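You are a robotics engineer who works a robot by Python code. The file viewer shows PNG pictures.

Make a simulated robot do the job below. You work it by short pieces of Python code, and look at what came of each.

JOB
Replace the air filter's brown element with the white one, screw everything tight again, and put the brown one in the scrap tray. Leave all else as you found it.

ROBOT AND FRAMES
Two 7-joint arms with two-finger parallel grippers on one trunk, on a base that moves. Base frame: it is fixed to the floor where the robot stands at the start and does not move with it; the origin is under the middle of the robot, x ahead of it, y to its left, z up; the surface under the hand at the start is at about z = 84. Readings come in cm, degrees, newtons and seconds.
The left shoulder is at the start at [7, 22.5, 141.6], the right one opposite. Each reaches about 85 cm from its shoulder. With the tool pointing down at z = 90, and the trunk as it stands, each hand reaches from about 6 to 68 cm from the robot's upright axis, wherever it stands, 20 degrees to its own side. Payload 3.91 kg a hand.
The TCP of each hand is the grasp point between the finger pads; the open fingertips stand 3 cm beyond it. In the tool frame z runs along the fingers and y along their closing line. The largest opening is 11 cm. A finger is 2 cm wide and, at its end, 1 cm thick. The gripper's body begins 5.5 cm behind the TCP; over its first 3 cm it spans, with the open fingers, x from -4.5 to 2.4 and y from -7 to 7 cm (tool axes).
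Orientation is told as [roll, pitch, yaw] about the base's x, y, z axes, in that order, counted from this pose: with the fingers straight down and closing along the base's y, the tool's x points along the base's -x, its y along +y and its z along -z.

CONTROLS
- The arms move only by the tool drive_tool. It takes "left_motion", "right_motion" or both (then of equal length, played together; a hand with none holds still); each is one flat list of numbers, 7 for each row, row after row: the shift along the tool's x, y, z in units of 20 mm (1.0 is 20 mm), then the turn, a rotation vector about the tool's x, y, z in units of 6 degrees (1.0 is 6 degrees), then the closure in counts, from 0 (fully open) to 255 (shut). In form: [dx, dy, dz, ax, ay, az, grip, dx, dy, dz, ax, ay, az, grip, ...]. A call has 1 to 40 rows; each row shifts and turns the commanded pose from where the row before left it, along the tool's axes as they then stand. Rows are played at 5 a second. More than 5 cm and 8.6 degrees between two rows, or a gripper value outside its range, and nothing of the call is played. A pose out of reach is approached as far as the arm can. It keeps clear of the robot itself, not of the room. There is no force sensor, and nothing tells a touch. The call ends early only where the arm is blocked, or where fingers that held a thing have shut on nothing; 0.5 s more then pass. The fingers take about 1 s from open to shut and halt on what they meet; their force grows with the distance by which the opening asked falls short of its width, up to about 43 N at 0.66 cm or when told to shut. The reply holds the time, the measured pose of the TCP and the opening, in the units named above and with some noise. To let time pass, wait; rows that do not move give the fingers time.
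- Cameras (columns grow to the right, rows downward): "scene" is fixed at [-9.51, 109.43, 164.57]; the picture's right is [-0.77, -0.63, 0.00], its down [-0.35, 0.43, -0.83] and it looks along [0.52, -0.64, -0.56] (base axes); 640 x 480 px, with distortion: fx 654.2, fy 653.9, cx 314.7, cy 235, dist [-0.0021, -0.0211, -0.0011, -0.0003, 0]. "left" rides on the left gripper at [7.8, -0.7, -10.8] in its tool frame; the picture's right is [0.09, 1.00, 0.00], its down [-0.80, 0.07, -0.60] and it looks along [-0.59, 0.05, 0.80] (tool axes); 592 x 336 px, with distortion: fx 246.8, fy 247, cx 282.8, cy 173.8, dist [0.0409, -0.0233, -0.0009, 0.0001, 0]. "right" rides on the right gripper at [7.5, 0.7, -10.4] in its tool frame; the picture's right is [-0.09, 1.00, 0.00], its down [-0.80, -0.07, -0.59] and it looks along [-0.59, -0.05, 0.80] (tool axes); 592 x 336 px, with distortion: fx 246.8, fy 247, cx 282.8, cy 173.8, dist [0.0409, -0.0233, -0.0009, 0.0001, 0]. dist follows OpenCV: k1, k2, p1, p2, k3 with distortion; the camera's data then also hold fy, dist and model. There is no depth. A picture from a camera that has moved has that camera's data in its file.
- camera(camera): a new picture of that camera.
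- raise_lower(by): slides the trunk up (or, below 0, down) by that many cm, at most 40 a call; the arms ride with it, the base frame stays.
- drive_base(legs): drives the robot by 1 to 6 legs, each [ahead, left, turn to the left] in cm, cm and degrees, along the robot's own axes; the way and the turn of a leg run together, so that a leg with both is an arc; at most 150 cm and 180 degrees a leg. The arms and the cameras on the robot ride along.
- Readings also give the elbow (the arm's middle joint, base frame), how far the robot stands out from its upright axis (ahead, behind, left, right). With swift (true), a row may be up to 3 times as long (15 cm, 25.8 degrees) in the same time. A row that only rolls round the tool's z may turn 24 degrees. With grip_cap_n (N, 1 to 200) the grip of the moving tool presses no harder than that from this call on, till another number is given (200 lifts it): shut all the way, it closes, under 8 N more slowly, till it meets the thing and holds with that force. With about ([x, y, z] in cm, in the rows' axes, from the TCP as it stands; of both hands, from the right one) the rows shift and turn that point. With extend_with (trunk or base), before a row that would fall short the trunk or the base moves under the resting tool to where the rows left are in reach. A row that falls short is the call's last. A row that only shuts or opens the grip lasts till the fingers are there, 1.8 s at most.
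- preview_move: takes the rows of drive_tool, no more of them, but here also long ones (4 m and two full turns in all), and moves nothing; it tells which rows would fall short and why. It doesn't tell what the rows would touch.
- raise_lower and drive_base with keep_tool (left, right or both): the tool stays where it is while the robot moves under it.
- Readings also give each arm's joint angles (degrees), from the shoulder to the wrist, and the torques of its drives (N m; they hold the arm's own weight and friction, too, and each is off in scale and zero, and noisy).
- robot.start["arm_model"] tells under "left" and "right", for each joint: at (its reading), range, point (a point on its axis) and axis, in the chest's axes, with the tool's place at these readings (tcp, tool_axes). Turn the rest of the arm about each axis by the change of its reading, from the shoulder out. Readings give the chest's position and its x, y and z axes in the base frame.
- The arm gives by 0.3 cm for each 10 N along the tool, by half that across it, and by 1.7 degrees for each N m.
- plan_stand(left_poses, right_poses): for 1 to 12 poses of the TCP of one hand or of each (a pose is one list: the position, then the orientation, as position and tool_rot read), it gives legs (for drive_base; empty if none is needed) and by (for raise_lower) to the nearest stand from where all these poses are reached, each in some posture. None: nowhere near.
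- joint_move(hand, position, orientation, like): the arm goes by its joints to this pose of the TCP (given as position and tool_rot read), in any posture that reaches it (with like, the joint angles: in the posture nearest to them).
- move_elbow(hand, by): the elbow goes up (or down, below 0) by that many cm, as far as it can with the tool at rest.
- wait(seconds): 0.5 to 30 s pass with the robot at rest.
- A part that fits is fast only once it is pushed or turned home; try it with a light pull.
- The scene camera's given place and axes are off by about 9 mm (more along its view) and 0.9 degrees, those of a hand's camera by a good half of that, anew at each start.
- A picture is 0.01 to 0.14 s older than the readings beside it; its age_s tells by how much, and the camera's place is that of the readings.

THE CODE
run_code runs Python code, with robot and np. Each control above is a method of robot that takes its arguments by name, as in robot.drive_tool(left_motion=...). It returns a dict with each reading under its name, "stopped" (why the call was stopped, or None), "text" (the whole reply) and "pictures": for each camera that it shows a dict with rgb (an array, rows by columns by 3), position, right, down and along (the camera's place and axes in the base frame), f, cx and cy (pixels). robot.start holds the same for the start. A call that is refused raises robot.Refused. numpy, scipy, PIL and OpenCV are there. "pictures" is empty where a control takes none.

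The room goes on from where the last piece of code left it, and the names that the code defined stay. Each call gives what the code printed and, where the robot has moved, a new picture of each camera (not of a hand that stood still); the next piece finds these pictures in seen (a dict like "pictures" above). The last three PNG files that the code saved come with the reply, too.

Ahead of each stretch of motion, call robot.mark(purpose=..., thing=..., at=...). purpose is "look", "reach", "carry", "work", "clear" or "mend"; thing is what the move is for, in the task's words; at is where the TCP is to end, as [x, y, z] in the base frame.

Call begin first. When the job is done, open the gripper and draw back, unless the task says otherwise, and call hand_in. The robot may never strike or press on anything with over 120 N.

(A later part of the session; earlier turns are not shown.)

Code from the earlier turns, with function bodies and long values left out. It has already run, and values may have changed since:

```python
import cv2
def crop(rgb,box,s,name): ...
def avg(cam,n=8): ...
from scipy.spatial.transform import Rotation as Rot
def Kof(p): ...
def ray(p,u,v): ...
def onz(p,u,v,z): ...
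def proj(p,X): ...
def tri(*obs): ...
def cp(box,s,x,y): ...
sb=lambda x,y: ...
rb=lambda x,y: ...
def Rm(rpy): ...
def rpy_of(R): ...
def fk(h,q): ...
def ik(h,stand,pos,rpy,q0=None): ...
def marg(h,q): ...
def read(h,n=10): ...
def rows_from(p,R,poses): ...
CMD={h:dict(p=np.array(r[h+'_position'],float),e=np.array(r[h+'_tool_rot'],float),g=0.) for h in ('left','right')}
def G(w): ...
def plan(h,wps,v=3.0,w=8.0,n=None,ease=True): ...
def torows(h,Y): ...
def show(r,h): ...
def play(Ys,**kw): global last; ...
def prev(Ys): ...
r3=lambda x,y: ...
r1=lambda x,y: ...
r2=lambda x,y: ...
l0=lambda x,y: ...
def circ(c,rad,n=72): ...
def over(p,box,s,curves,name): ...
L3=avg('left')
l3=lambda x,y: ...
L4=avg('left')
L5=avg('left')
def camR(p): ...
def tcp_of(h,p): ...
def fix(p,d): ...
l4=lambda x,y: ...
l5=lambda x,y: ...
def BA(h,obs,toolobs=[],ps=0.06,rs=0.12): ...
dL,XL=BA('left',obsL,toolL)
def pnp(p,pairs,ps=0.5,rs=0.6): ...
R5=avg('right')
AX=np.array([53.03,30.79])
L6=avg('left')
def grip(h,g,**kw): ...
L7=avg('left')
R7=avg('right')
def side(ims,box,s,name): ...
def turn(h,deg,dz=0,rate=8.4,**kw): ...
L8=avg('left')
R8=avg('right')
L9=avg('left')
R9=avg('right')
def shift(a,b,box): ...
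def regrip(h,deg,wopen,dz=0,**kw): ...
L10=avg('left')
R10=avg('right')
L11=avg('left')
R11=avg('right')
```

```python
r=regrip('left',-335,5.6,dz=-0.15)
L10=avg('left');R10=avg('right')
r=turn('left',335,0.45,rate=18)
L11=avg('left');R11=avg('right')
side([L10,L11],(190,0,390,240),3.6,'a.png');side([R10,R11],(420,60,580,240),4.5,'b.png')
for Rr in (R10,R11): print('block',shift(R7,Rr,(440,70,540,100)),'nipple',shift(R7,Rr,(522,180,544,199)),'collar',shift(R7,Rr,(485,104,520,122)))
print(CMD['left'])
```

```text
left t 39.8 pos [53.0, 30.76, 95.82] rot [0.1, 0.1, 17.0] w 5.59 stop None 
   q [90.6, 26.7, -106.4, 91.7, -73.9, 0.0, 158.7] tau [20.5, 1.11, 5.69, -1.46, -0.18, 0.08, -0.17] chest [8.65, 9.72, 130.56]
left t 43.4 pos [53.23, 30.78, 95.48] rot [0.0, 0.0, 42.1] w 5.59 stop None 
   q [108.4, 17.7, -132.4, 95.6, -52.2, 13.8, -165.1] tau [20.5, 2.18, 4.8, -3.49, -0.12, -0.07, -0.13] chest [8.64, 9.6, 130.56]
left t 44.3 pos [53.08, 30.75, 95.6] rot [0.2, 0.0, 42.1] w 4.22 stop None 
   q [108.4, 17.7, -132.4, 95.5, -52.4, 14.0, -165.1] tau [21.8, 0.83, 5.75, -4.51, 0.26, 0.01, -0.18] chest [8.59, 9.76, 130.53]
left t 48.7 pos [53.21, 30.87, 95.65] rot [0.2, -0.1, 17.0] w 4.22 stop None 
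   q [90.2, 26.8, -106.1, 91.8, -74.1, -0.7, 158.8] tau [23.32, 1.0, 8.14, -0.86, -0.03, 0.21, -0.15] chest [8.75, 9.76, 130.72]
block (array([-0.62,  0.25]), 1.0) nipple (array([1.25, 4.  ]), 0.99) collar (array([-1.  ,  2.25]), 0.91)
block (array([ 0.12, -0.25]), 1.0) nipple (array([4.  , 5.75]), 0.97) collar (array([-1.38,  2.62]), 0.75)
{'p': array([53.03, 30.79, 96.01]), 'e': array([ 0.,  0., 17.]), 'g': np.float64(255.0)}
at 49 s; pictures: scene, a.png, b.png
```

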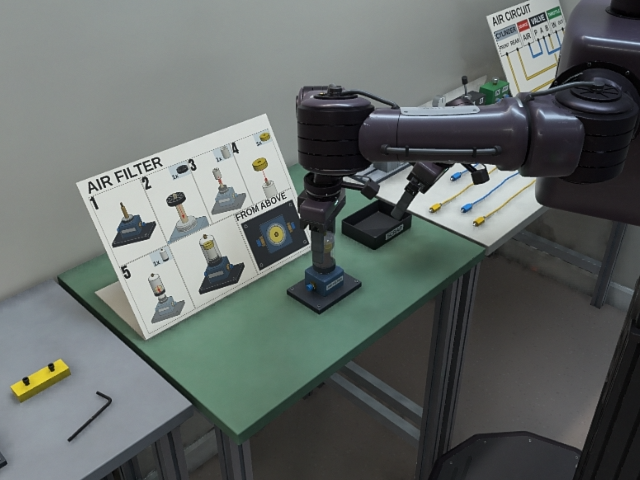

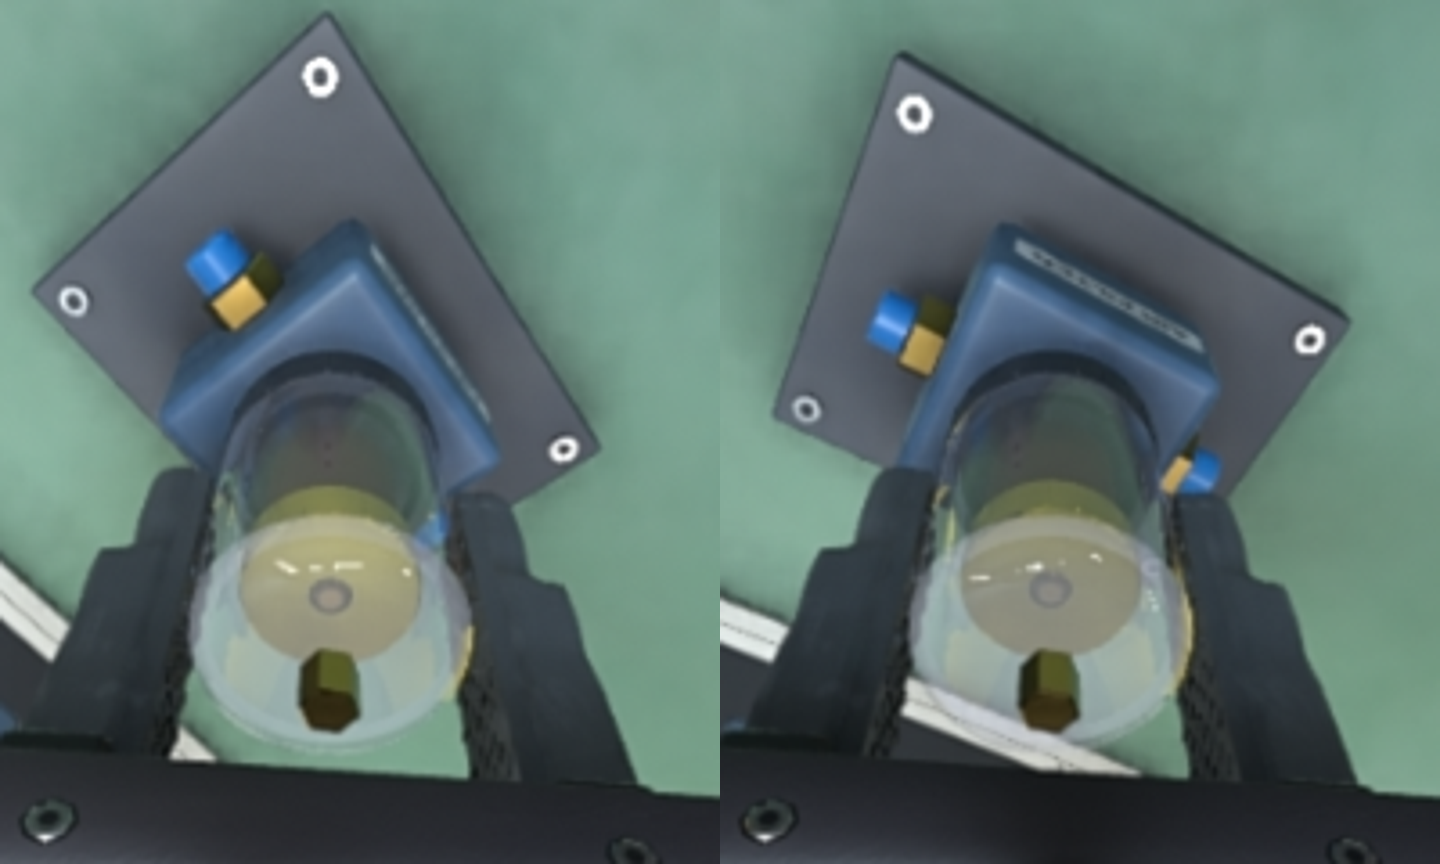

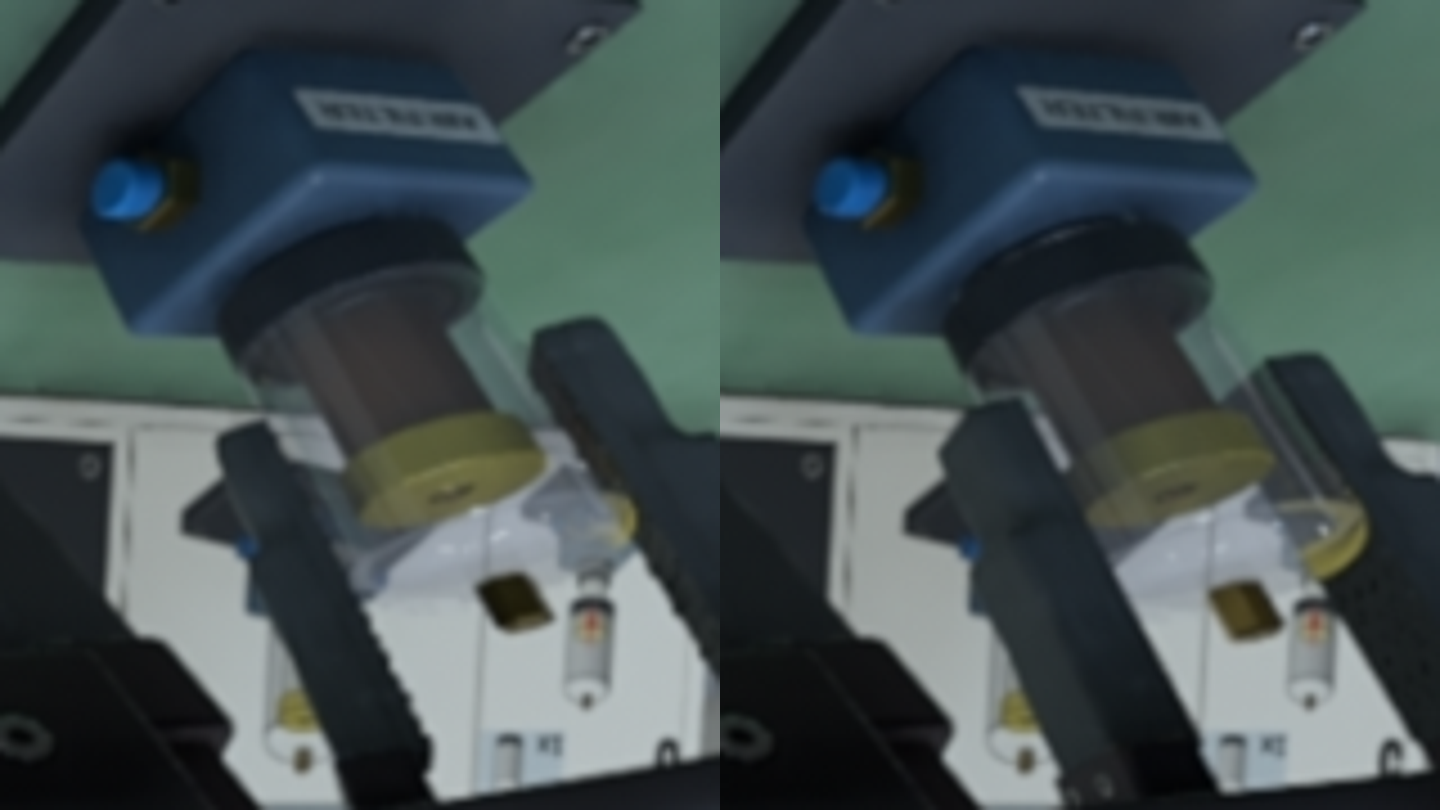

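```python
def rise(Rr):
    a=shift(R7,Rr,(440,70,540,100))[0];b,q=shift(R7,Rr,(522,180,544,199));return round((b-a)[1]/11.2,2),q
r=regrip('left',-335,5.6,dz=-0.26)
L10=avg('left');R10=avg('right')
r=turn('left',170,0.4,rate=18)
L11=avg('left');R11=avg('right')
side([L10,L11],(190,0,390,240),3.6,'a.png');side([R10,R11],(420,60,580,240),4.5,'b.png')
print(rise(R10),rise(R11),CMD['left'])
```

```text
left t 49.7 pos [53.05, 30.68, 96.0] rot [0.2, 0.0, 17.1] w 5.62 stop None 
   q [91.3, 26.5, -107.2, 91.9, -73.4, 0.3, 159.2] tau [20.66, 1.28, 5.9, -1.5, -0.16, 0.01, -0.14] chest [8.73, 9.77, 130.65]
left t 53.2 pos [53.14, 30.68, 95.73] rot [0.1, 0.0, 41.5] w 5.62 stop None 
   q [109.7, 16.7, -134.1, 95.9, -50.6, 14.9, -164.7] tau [21.46, 1.38, 4.29, -3.89, -0.15, 0.03, -0.15] chest [8.74, 9.66, 130.51]
left t 54.3 pos [53.07, 30.87, 95.75] rot [0.1, 0.1, 42.0] w 4.21 stop None 
   q [109.7, 17.0, -134.0, 96.1, -50.6, 14.8, -164.3] tau [21.51, 1.14, 5.64, -4.6, 0.34, 0.08, -0.15] chest [8.58, 9.75, 130.54]
left t 56.9 pos [53.08, 30.76, 96.11] rot [-0.2, -0.2, -148.2] w 4.21 stop None 
   q [94.4, 25.9, -110.8, 92.6, -70.9, 3.2, -4.9] tau [22.06, 1.27, 5.99, -2.57, -0.22, 0.03, -0.17] chest [8.66, 9.7, 130.57]
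(np.float64(0.51), 0.96) (np.float64(1.05), 0.94) {'p': array([53.03, 30.79, 96.15]), 'e': array([   0.,    0., -148.]), 'g': np.float64(255.0)}
at 57 s; pictures: scene, left, a.png, b.png
```

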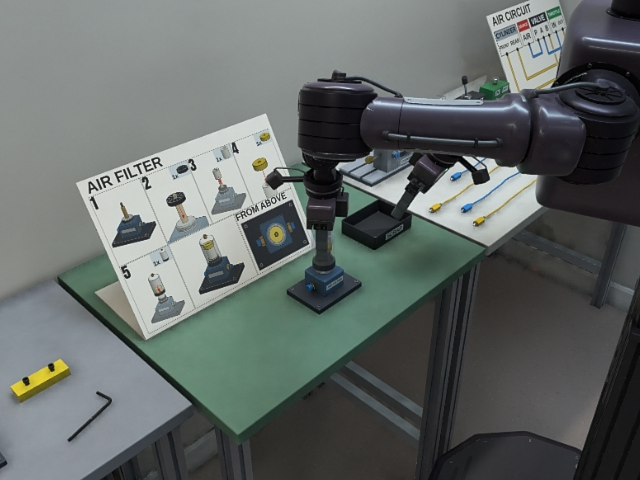

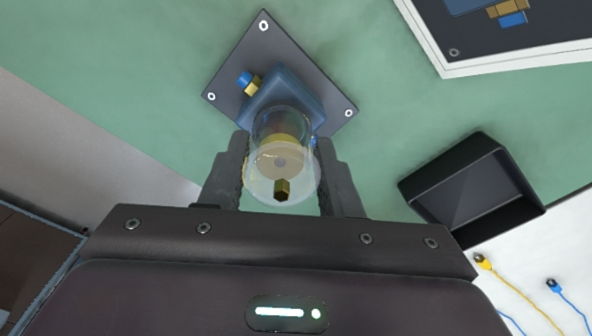

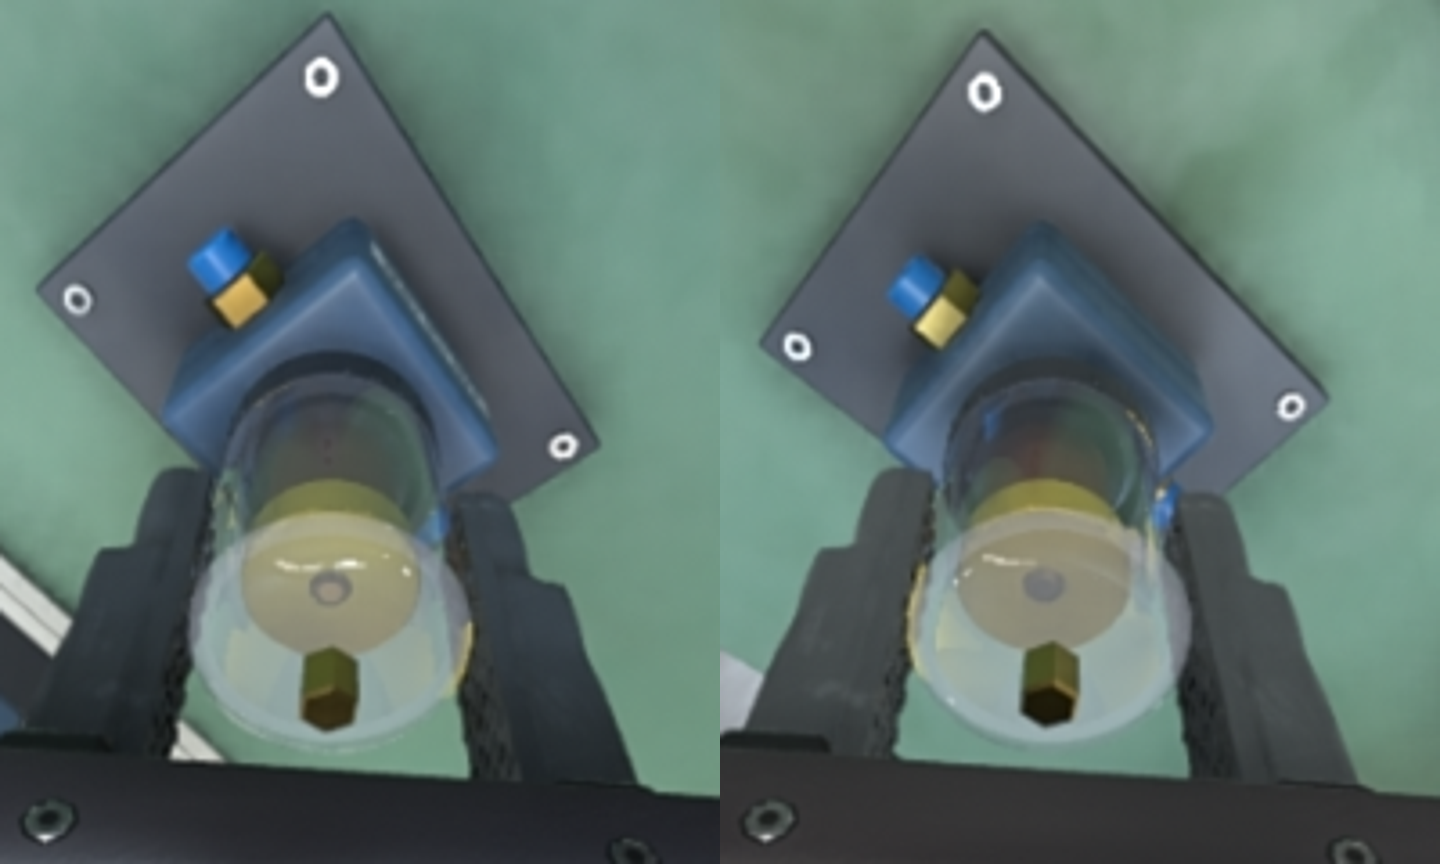

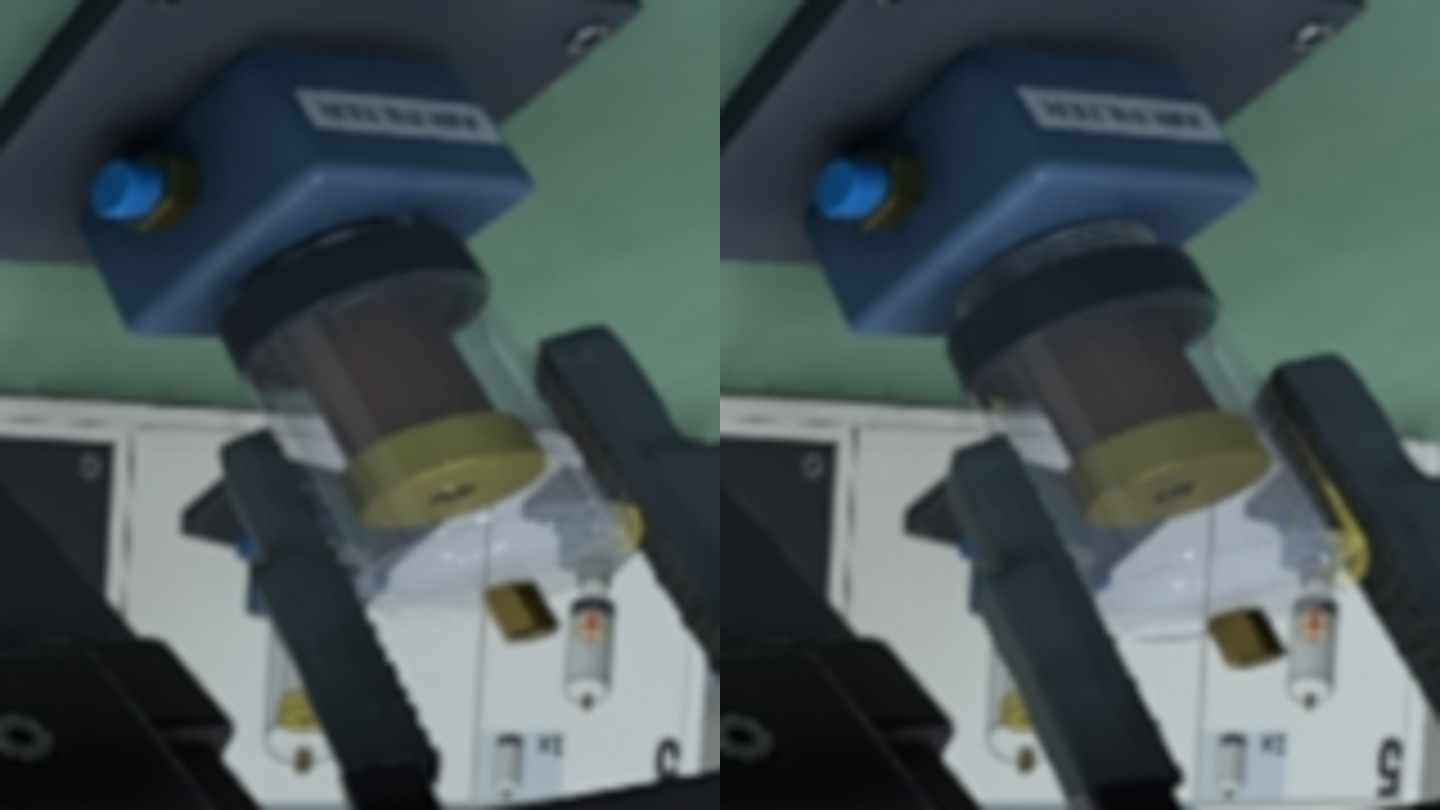

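```python
r5=lambda x,y:cp((390,30),5,x,y)
dR5=pnp(R5,[(XL['FR'],r5(344,139)),(XL['FL'],r5(804,189)),(XL['BR'],r5(112,419)),(XL['nut'],r5(660,695)),(XL['nip'],r5(729,819))])
R5f=fix(R5,dR5)
def vert(p,uv,xy):
    o,d=ray(p,*uv);t=np.dot(np.array(xy[:2])-o[:2],d[:2])/np.dot(d[:2],d[:2]);return o+t*d
zp=85.63
for top,bot in [((339,91),(319,58)),((868,155),(840,118)),((66,431),(52,405))]:
    a=onz(R5f,*r5(*top),zp);print('plate corner',a,vert(R5f,r5(*bot),a))
print('block',tri((R5f,)+r5(508,343),(fix(L5,dL),)+l5(757,300)[1:]))
over(R5f,(430,60,570,210),7,[circ([*AX,95.0],1.5),circ([*AX,94.0],1.5),circ([*AX,89.45],2.15),circ([*AX,90.5],2.15),circ([*AX,96.5],2.0)],'a.png')
print('table by shadowless points',tri((fix(L3,dL),)+l3(660,712)[1:],(fix(L4,dL),)+l4(1170,53)[1:]))
def ringc(p,uv):
    g=cv2.cvtColor(p['rgb'],cv2.COLOR_RGB2GRAY).astype(np.float32);u=np.array(uv,float)
    for it in range(4):
        w=cv2.getRectSubPix(g,(15,15),(float(u[0]),float(u[1])));yy,xx=np.mgrid[-7:8,-7:8];m=(xx**2+yy**2<=36)
        b=np.clip(w-np.percentile(w[m],25)-15,0,40)*m
        if b.sum()<=0: return None
        u+=np.array([(b*xx).sum(),(b*yy).sum()])/b.sum()
    return u
def truepose(p,keys=('FL','FR','BL','BR'),extra=[]):
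    pf=fix(p,dL);prs=[(XL[k],ringc(p,proj(pf,XL[k])[0])) for k in keys]+extra
    d=pnp(pf,prs,0.3,0.1);q=fix(pf,d)
    R=camR(q)@Rot.from_rotvec(dL[3:],degrees=True).as_matrix().T;qq=dict(q);qq['right'],qq['down'],qq['along']=R.T;qq['position']=q['position']-R@dL[:3]
    t,Rt=tcp_of('left',qq);print('  true tcp',t,rpy_of(Rt));return q,t,Rt
_=truepose(L6,('BR','FR','FL'));_=truepose(L7,('BR','FR','FL'));_=truepose(L10,('BR','FR','FL'));_=truepose(L11,('FL','BL','BR'));_=truepose(L9,('BR','FR','FL'))
```

```text
pnp [ 0.23  0.1  -1.05  0.42  0.76  0.43] 8.4
plate corner [48.03 25.28 85.63] [48.03 25.28 84.7 ]
plate corner [49.09 36.72 85.63] [49.05 36.74 84.6 ]
plate corner [56.54 24.57 85.63] [56.59 24.5  84.77]
block (array([50.39, 28.53, 89.28]), [0.05, 0.05])
table by shadowless points (array([63.03, 20.86, 85.18]), [0.12, 0.12])
pnp [-0.04  0.08 -0.06 -0.   -0.    0.01] 0.2
  true tcp [53.09 30.65 95.41] [-0.09  0.26 42.12]
pnp [-0.13  0.04 -0.1  -0.   -0.01  0.01] 0.4
  true tcp [52.99 30.72 95.41] [-0.09  0.22 42.01]
pnp [ 0.    0.05 -0.06 -0.    0.01 -0.02] 0.1
  true tcp [53.16 30.87 95.83] [ 0.01  0.26 41.93]
pnp [ 0.08  0.12 -0.05 -0.    0.    0.01] 0.2
  true tcp [53.15 30.76 96.26] [  -0.2    -0.06 -148.28]
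pnp [ 0.02  0.14 -0.2  -0.01 -0.03  0.04] 1.4
  true tcp [52.96 30.73 95.67] [-0.07  0.34 17.3 ]
at 57 s; pictures: a.png
```

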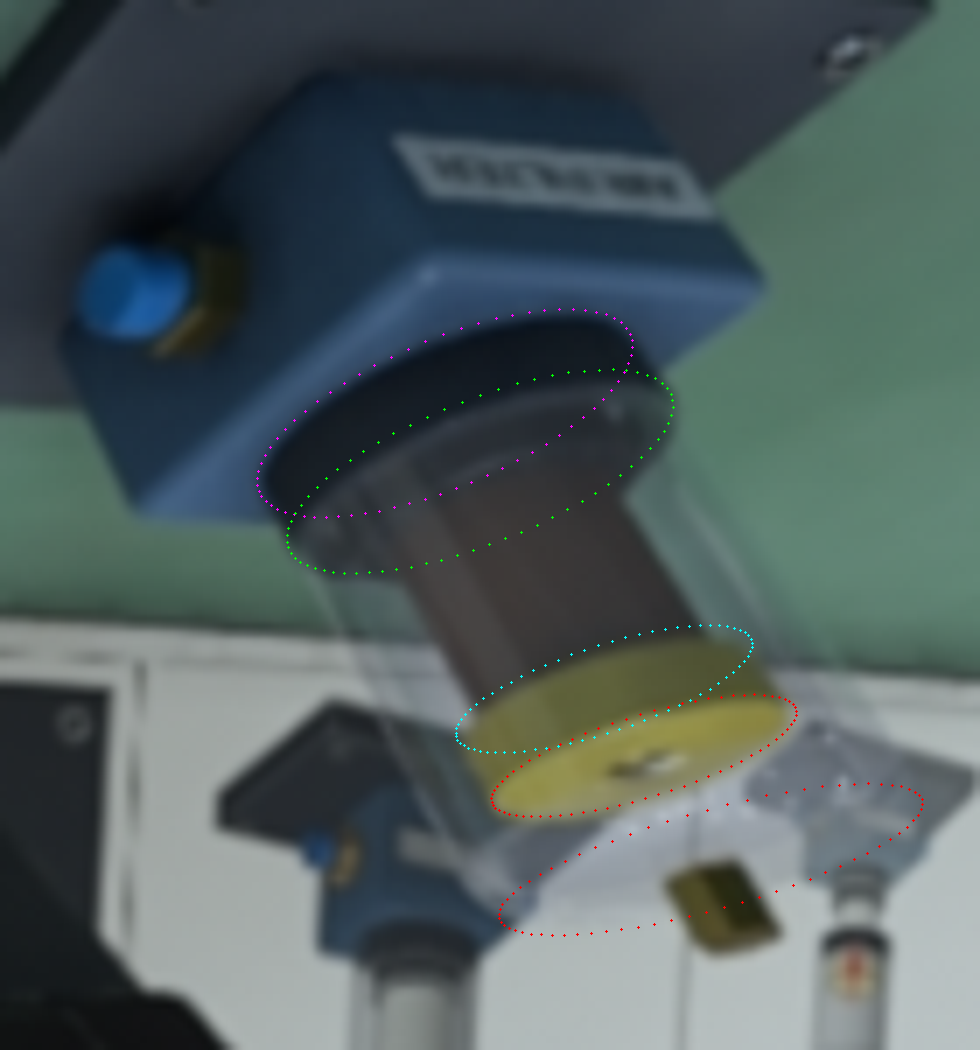

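```python
BW=np.array([50.5,46.5])
robot.mark(purpose='carry',thing='air filter bowl',at=[50.5,46.5,90.2])
def chain(h,segs):
    c0=dict(CMD[h]);out=[]
    for wps,kw in segs:
        Y=plan(h,wps,**kw);out.append(Y);CMD[h]=dict(p=Y[-1][:3],e=Y[-1][3:6],g=Y[-1][6])
    CMD[h]=c0;return np.vstack(out)
Y=chain('left',[([([*AX,102.5],[0,0,-148],255)],dict(v=1.1)),
 ([([52.8,32.5,104],[0,0,-156],255),([51.3,42,102.5],[0,0,-190],255),([*BW,96],[0,0,-220],255),([*BW,91.5],[0,0,-232],255)],dict(v=2.5)),
 ([([*BW,90.2],[0,0,-232],255)],dict(v=0.5,ease=False))])
prev({'left':Y});r=play({'left':Y})
L12=avg('left');R12=avg('right');S12=avg('scene')
side([L11,L12],(190,0,390,240),3.6,'a.png');crop(R12['rgb'],(430,60,570,210),7,'b.png');crop(S12['rgb'],(230,200,380,360),6,'c.png')
```

```text
every row is in reach
left t 61.8 pos [50.6, 46.6, 90.18] rot [0.3, -0.1, 127.9] w 4.21 stop None 
   q [96.9, 41.7, -127.8, 90.1, -56.9, 5.1, -107.1] tau [20.99, 1.2, 5.23, -2.27, -0.19, -0.04, -0.17] chest [8.54, 9.85, 130.42]
at 62 s; pictures: scene, left, a.png, b.png, c.png
```

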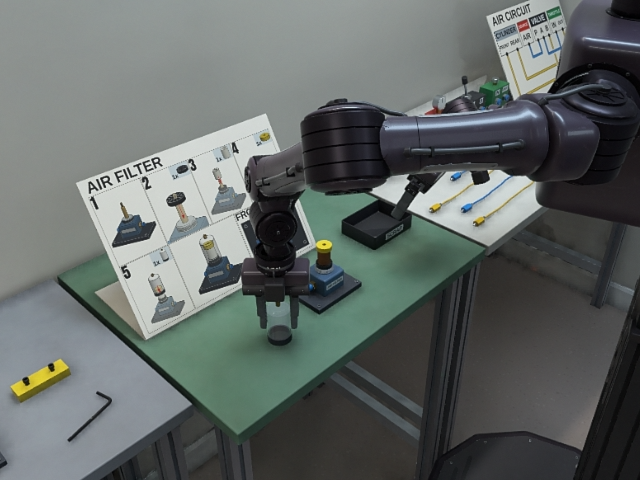

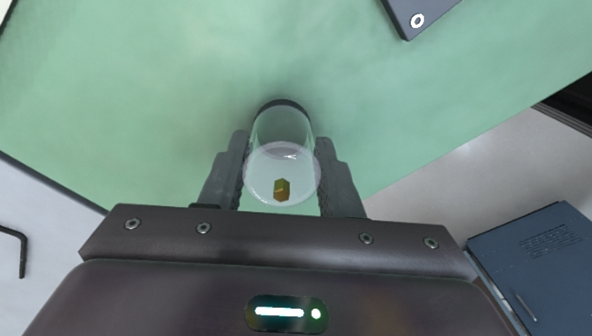

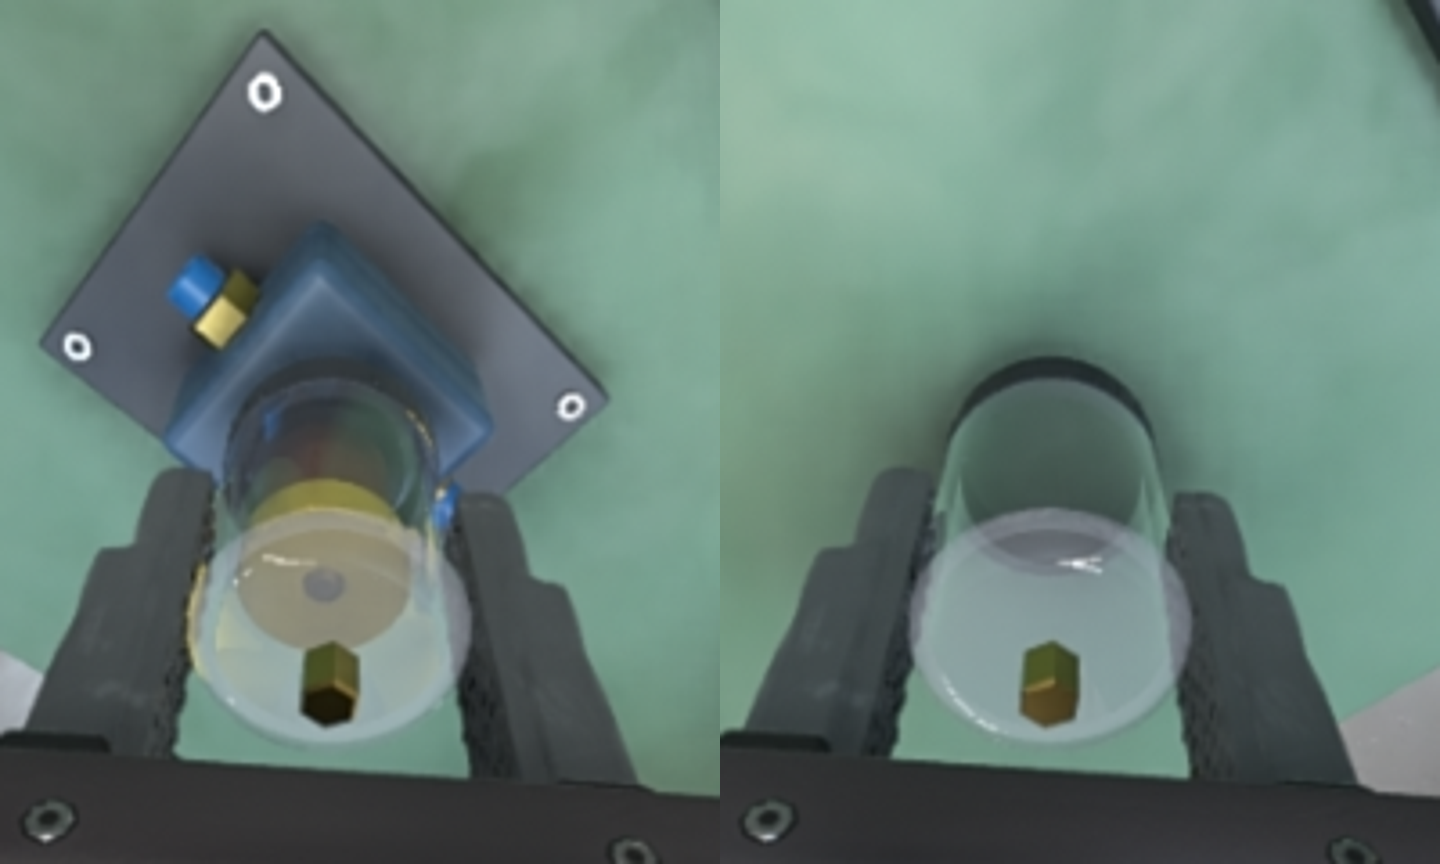

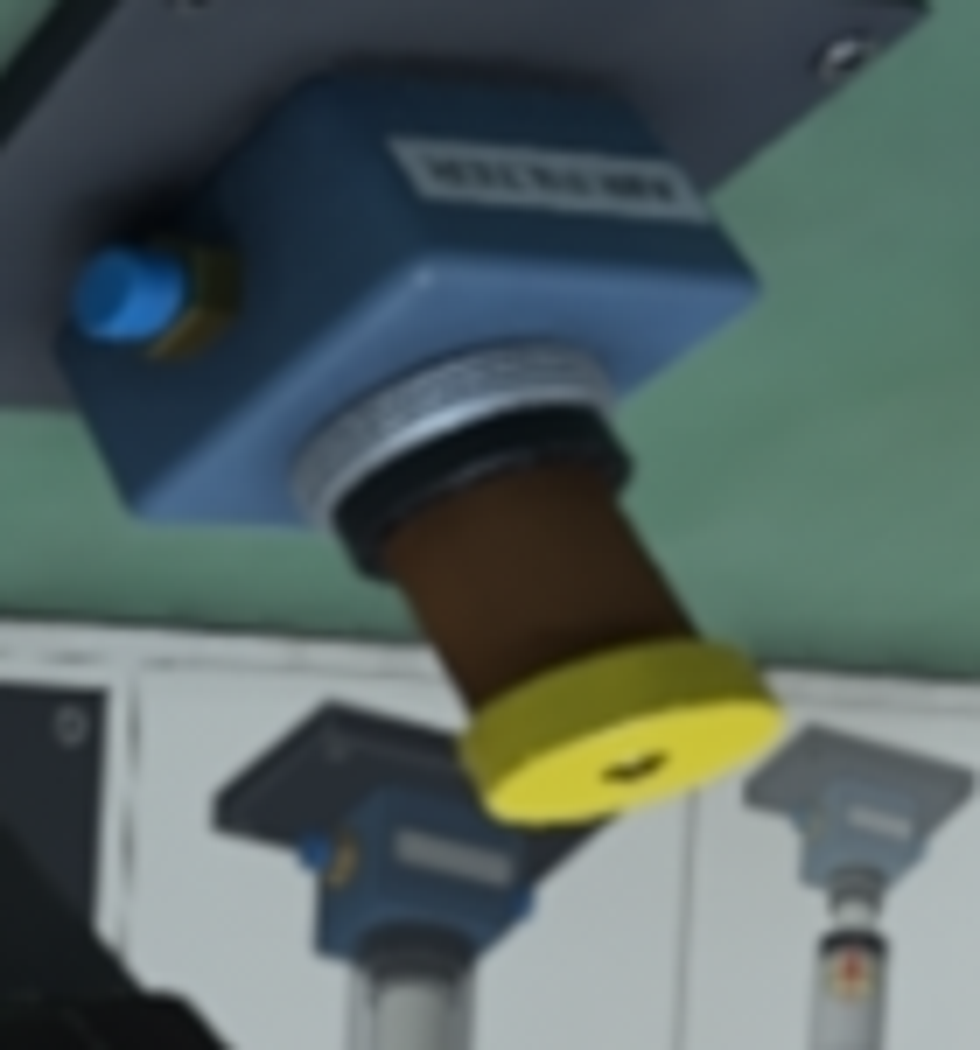

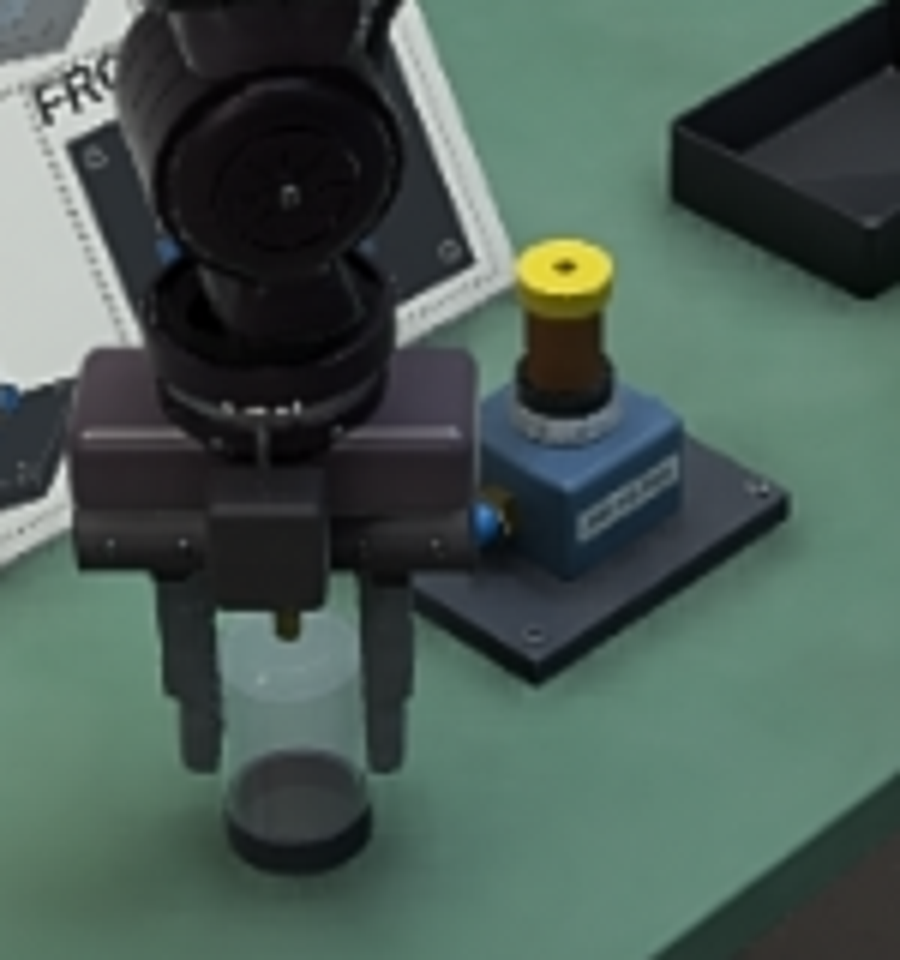

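```python
r=play({'left':plan('left',[([*BW,90.05],[0,0,-232],255)])})
L13=avg('left')
robot.mark(purpose='clear',thing='air filter bowl',at=[50.5,46.5,90.05])
r=grip('left',G(6));L14=avg('left')
print(shift(L12,L13,(400,13,432,42)),shift(L13,L14,(400,13,432,42)),shift(L13,L14,(268,172,296,206)),shift(L13,L14,(258,92,304,112)))
side([L13,L14],(190,0,440,240),2.8,'a.png')
```

```text
left t 62.1 pos [50.72, 46.51, 90.07] rot [0.3, -0.1, 127.9] w 4.21 stop None 
   q [96.7, 41.5, -127.8, 89.8, -56.8, 5.1, -107.0] tau [20.2, 0.56, 5.28, -3.03, -0.13, -0.02, -0.11] chest [8.53, 9.85, 130.42]
left t 62.9 pos [50.62, 46.58, 89.96] rot [0.4, -0.1, 127.9] w 6.05 stop None 
   q [96.6, 41.4, -127.8, 89.6, -56.7, 5.2, -107.1] tau [20.38, 1.16, 5.1, -2.57, -0.17, -0.01, -0.12] chest [8.54, 9.85, 130.42]
(array([0.25, 2.  ]), 0.99) (array([1.25, 1.  ]), 0.98) (array([0.25, 3.75]), 0.98) (array([0.  , 0.75]), 0.99)
at 63 s; pictures: scene, left, a.png
```

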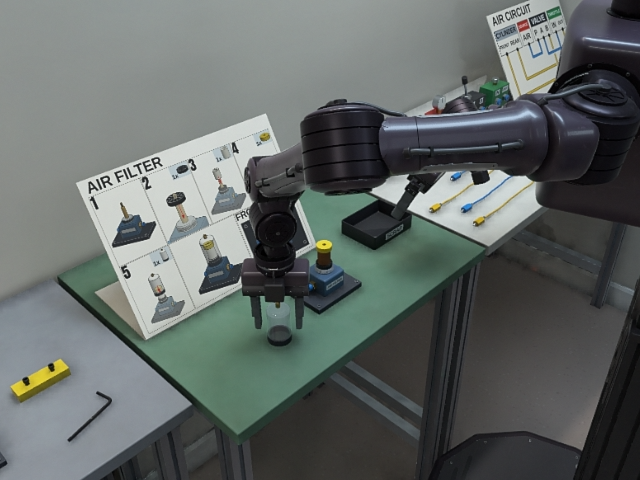

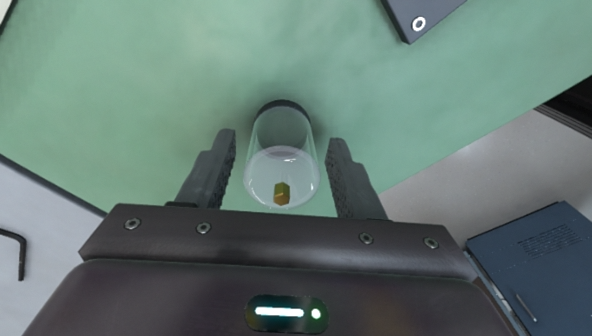

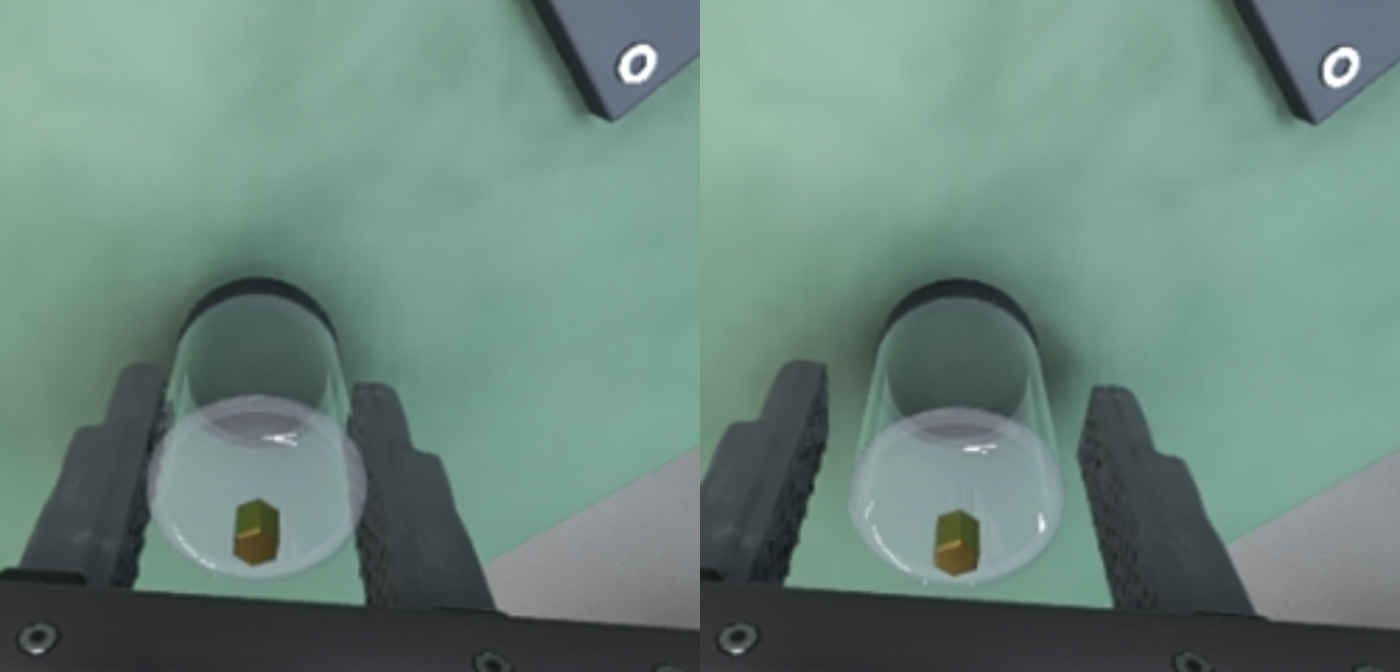

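```python
robot.mark(purpose='reach',thing='yellow nut',at=[53.03,30.79,96.3])
Y=chain('left',[([([*BW,96.5],[0,0,-244],G(6)),([51,43,99.8],[0,0,-266],G(5.5)),([52.8,32.5,100.3],[0,0,-300],G(5)),([*AX,98.5],[0,0,-311],G(4.7)),([*AX,96.3],[0,0,-318],G(4.6))],dict(v=2.2))])
print(Y)
prev({'left':Y});r=play({'left':Y})
L15=avg('left');R15=avg('right');S15=avg('scene')
q,t,Rt=truepose(L15,('BR','FR','FL'))
t0_,R0_=tcp_of('left',L15);w=r['left_grip_width']
over(fix(L15,dL),(200,70,360,220),7,[[t0_+R0_@np.array([a,b*w/2,3]) for a in (1,-1) for b in (1,-1)],circ(t0_+R0_@np.array([0,0,1.4]),1.5)],'a.png')
crop(R15['rgb'],(430,60,570,210),7,'b.png')
```

```text
[[  50.5    46.5    91.08    0.      0.   -232.93  115.91]
 [  50.5    46.5    93.13    0.      0.   -235.74  115.91]
 [  50.5    46.5    95.18    0.      0.   -240.05  115.91]
 [  50.52   46.36   97.18    0.      0.   -246.67  116.49]
 [  50.67   45.31   98.59    0.      0.   -254.13  120.53]
 [  50.87   43.9    99.53    0.      0.   -261.6   125.23]
 [  51.11   42.29   99.88    0.      0.   -269.07  128.71]
 [  51.46   40.28  100.04    0.      0.   -275.79  130.99]
 [  51.81   38.26  100.15    0.      0.   -281.48  132.66]
 [  52.18   36.24  100.23    0.      0.   -287.02  134.27]
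 [  52.53   34.22  100.28    0.      0.   -293.15  136.29]
 [  52.81   32.4   100.29    0.      0.   -300.51  139.34]
 [  53.     31.     99.18    0.      0.   -307.97  144.35]
 [  53.03   30.79   97.33    0.      0.   -315.18  147.64]
 [  53.03   30.79   96.3     0.      0.   -318.    148.36]]
every row is in reach
left t 66.4 pos [53.37, 30.79, 96.34] rot [0.0, 0.0, 41.8] w 4.64 stop None 
   q [105.0, 21.0, -125.6, 94.8, -58.8, 11.5, -168.9] tau [21.9, 2.06, 5.26, -3.29, -0.21, -0.08, -0.13] chest [8.78, 9.72, 130.63]
pnp [ 0.03  0.05  0.03 -0.   -0.01  0.02] 0.4
  true tcp [53.41 30.78 96.42] [-0.14  0.36 41.77]
at 66 s; pictures: scene, left, a.png, b.png
```

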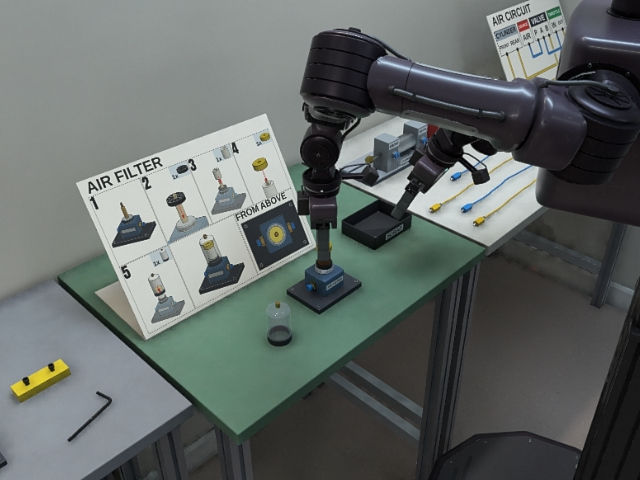

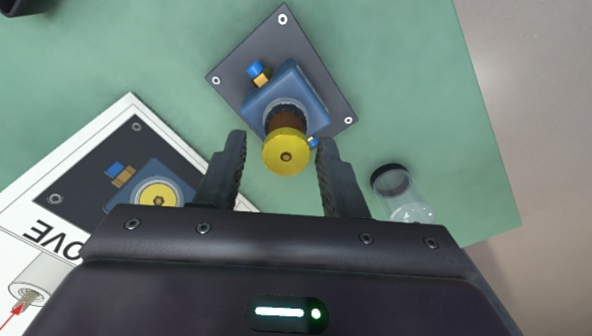

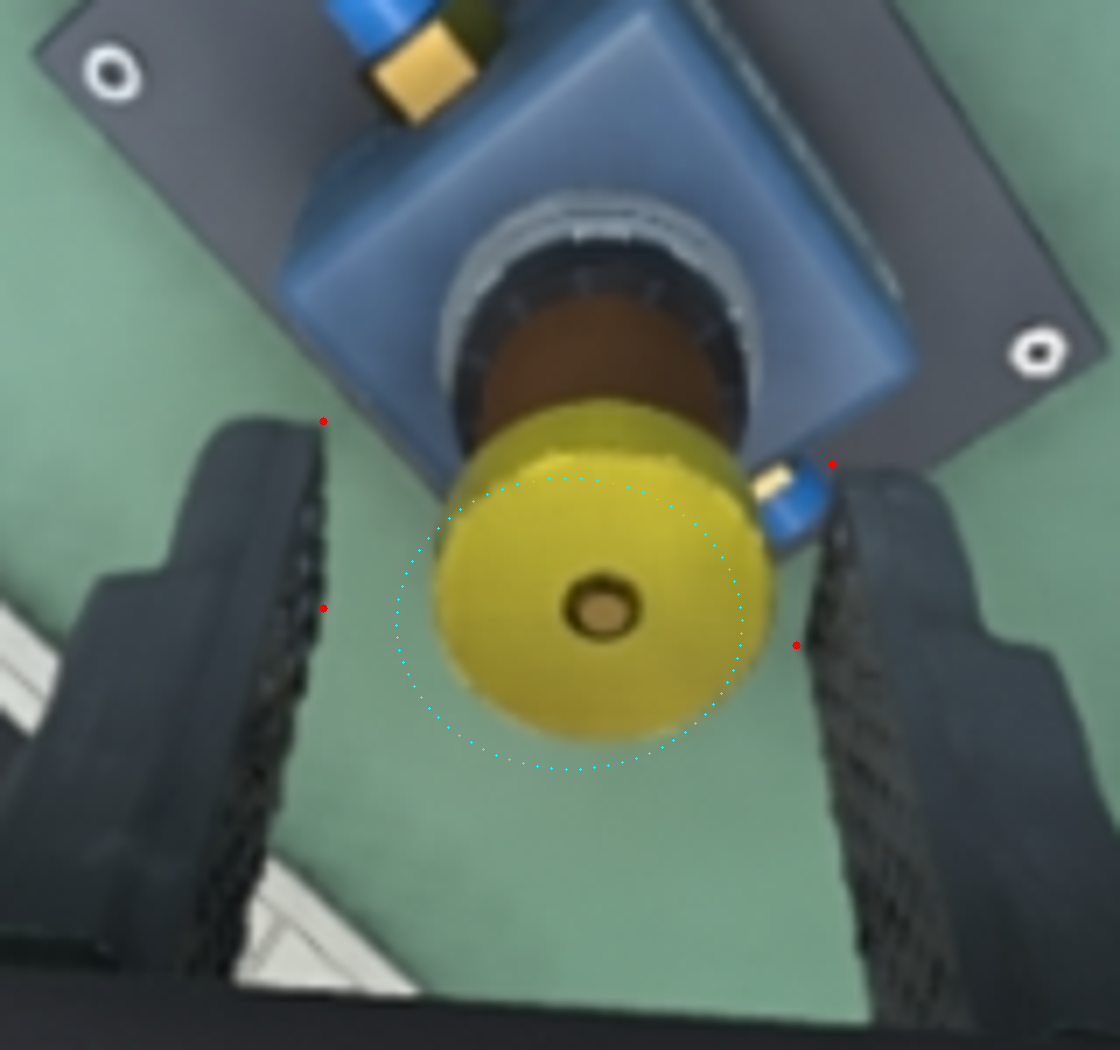

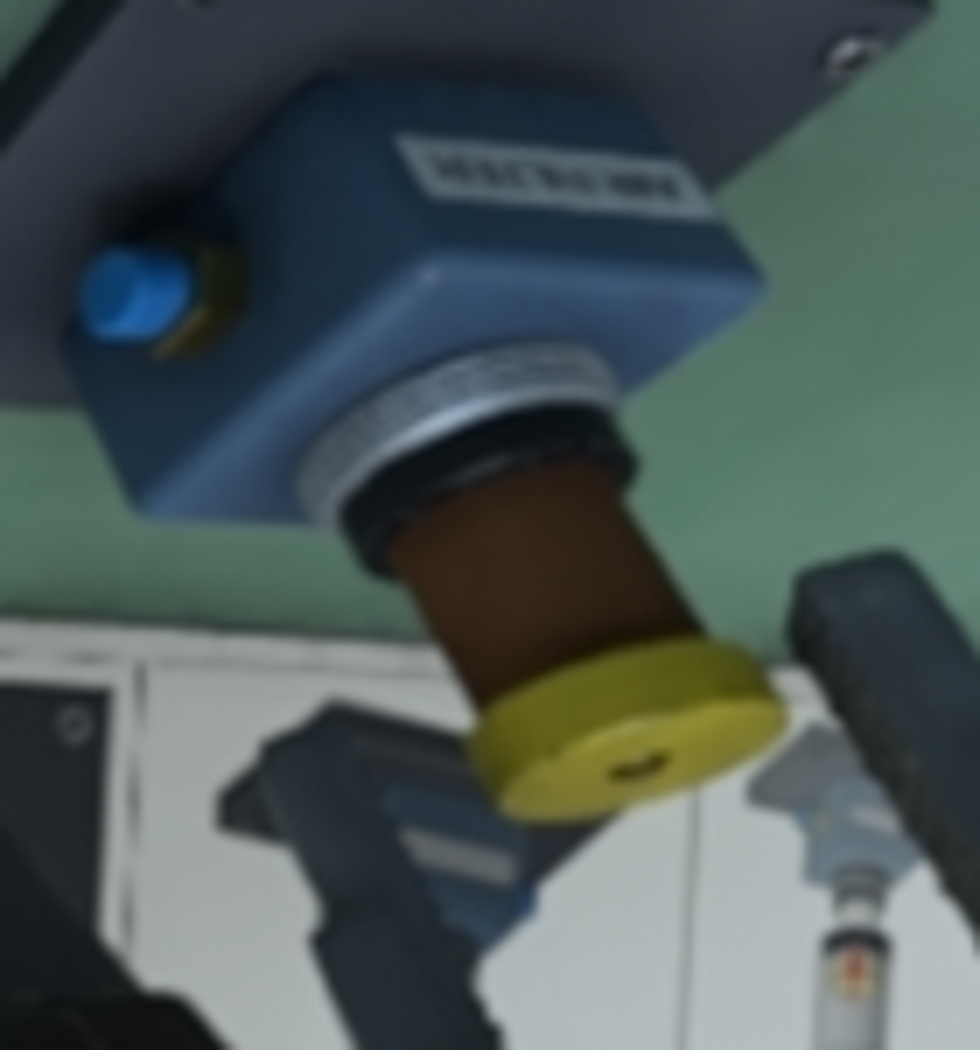

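```python
CMD['left']['p']=np.array([53.39,30.77,96.33])
r=play({'left':np.array([np.r_[AX,96.3,0,0,-316,G(3.9)]])})
L16=avg('left');q,t,Rt=truepose(L16,('BR','FR','FL'))
r=grip('left',255,grip_cap_n=30)
L17=avg('left');R17=avg('right');q,t,Rt=truepose(L17,('BR','FR','FL'))
def toolover(p,h,d,box,s,items,name):
    t0_,R0_=tcp_of(h,p);over(fix(p,d),box,s,[np.array([t0_+R0_@x for x in it]) for it in items],name)
toolover(L16,'left',dL,(220,90,340,200),7,[circ([0,0,1.4],1.5)],'a.png');toolover(L17,'left',dL,(220,90,340,200),7,[circ([0,0,1.4],1.5)],'b.png')
```

```text
left t 67.2 pos [52.78, 30.95, 96.27] rot [0.1, 0.1, 43.8] w 3.9 stop None 
   q [104.9, 21.7, -125.3, 95.7, -59.2, 10.9, -166.7] tau [21.67, 0.89, 5.24, -3.46, -0.2, 0.06, -0.21] chest [8.77, 9.74, 130.63]
pnp [-0.05  0.03 -0.05  0.    0.02 -0.03] 0.8
  true tcp [52.99 30.84 96.37] [-0.01  0.3  43.78]
left t 68.3 pos [52.97, 30.8, 96.32] rot [-0.1, 0.0, 43.8] w 2.85 stop None 
   q [105.0, 21.8, -125.3, 96.0, -59.1, 10.5, -166.5] tau [19.54, 1.51, 4.11, -3.13, -0.83, 0.2, -0.24] chest [8.8, 9.68, 130.63]
pnp [-0.13  0.11 -0.05 -0.   -0.02  0.02] 0.7
  true tcp [53.04 30.78 96.43] [-0.21  0.14 43.85]
at 68 s; pictures: scene, left, a.png, b.png
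```

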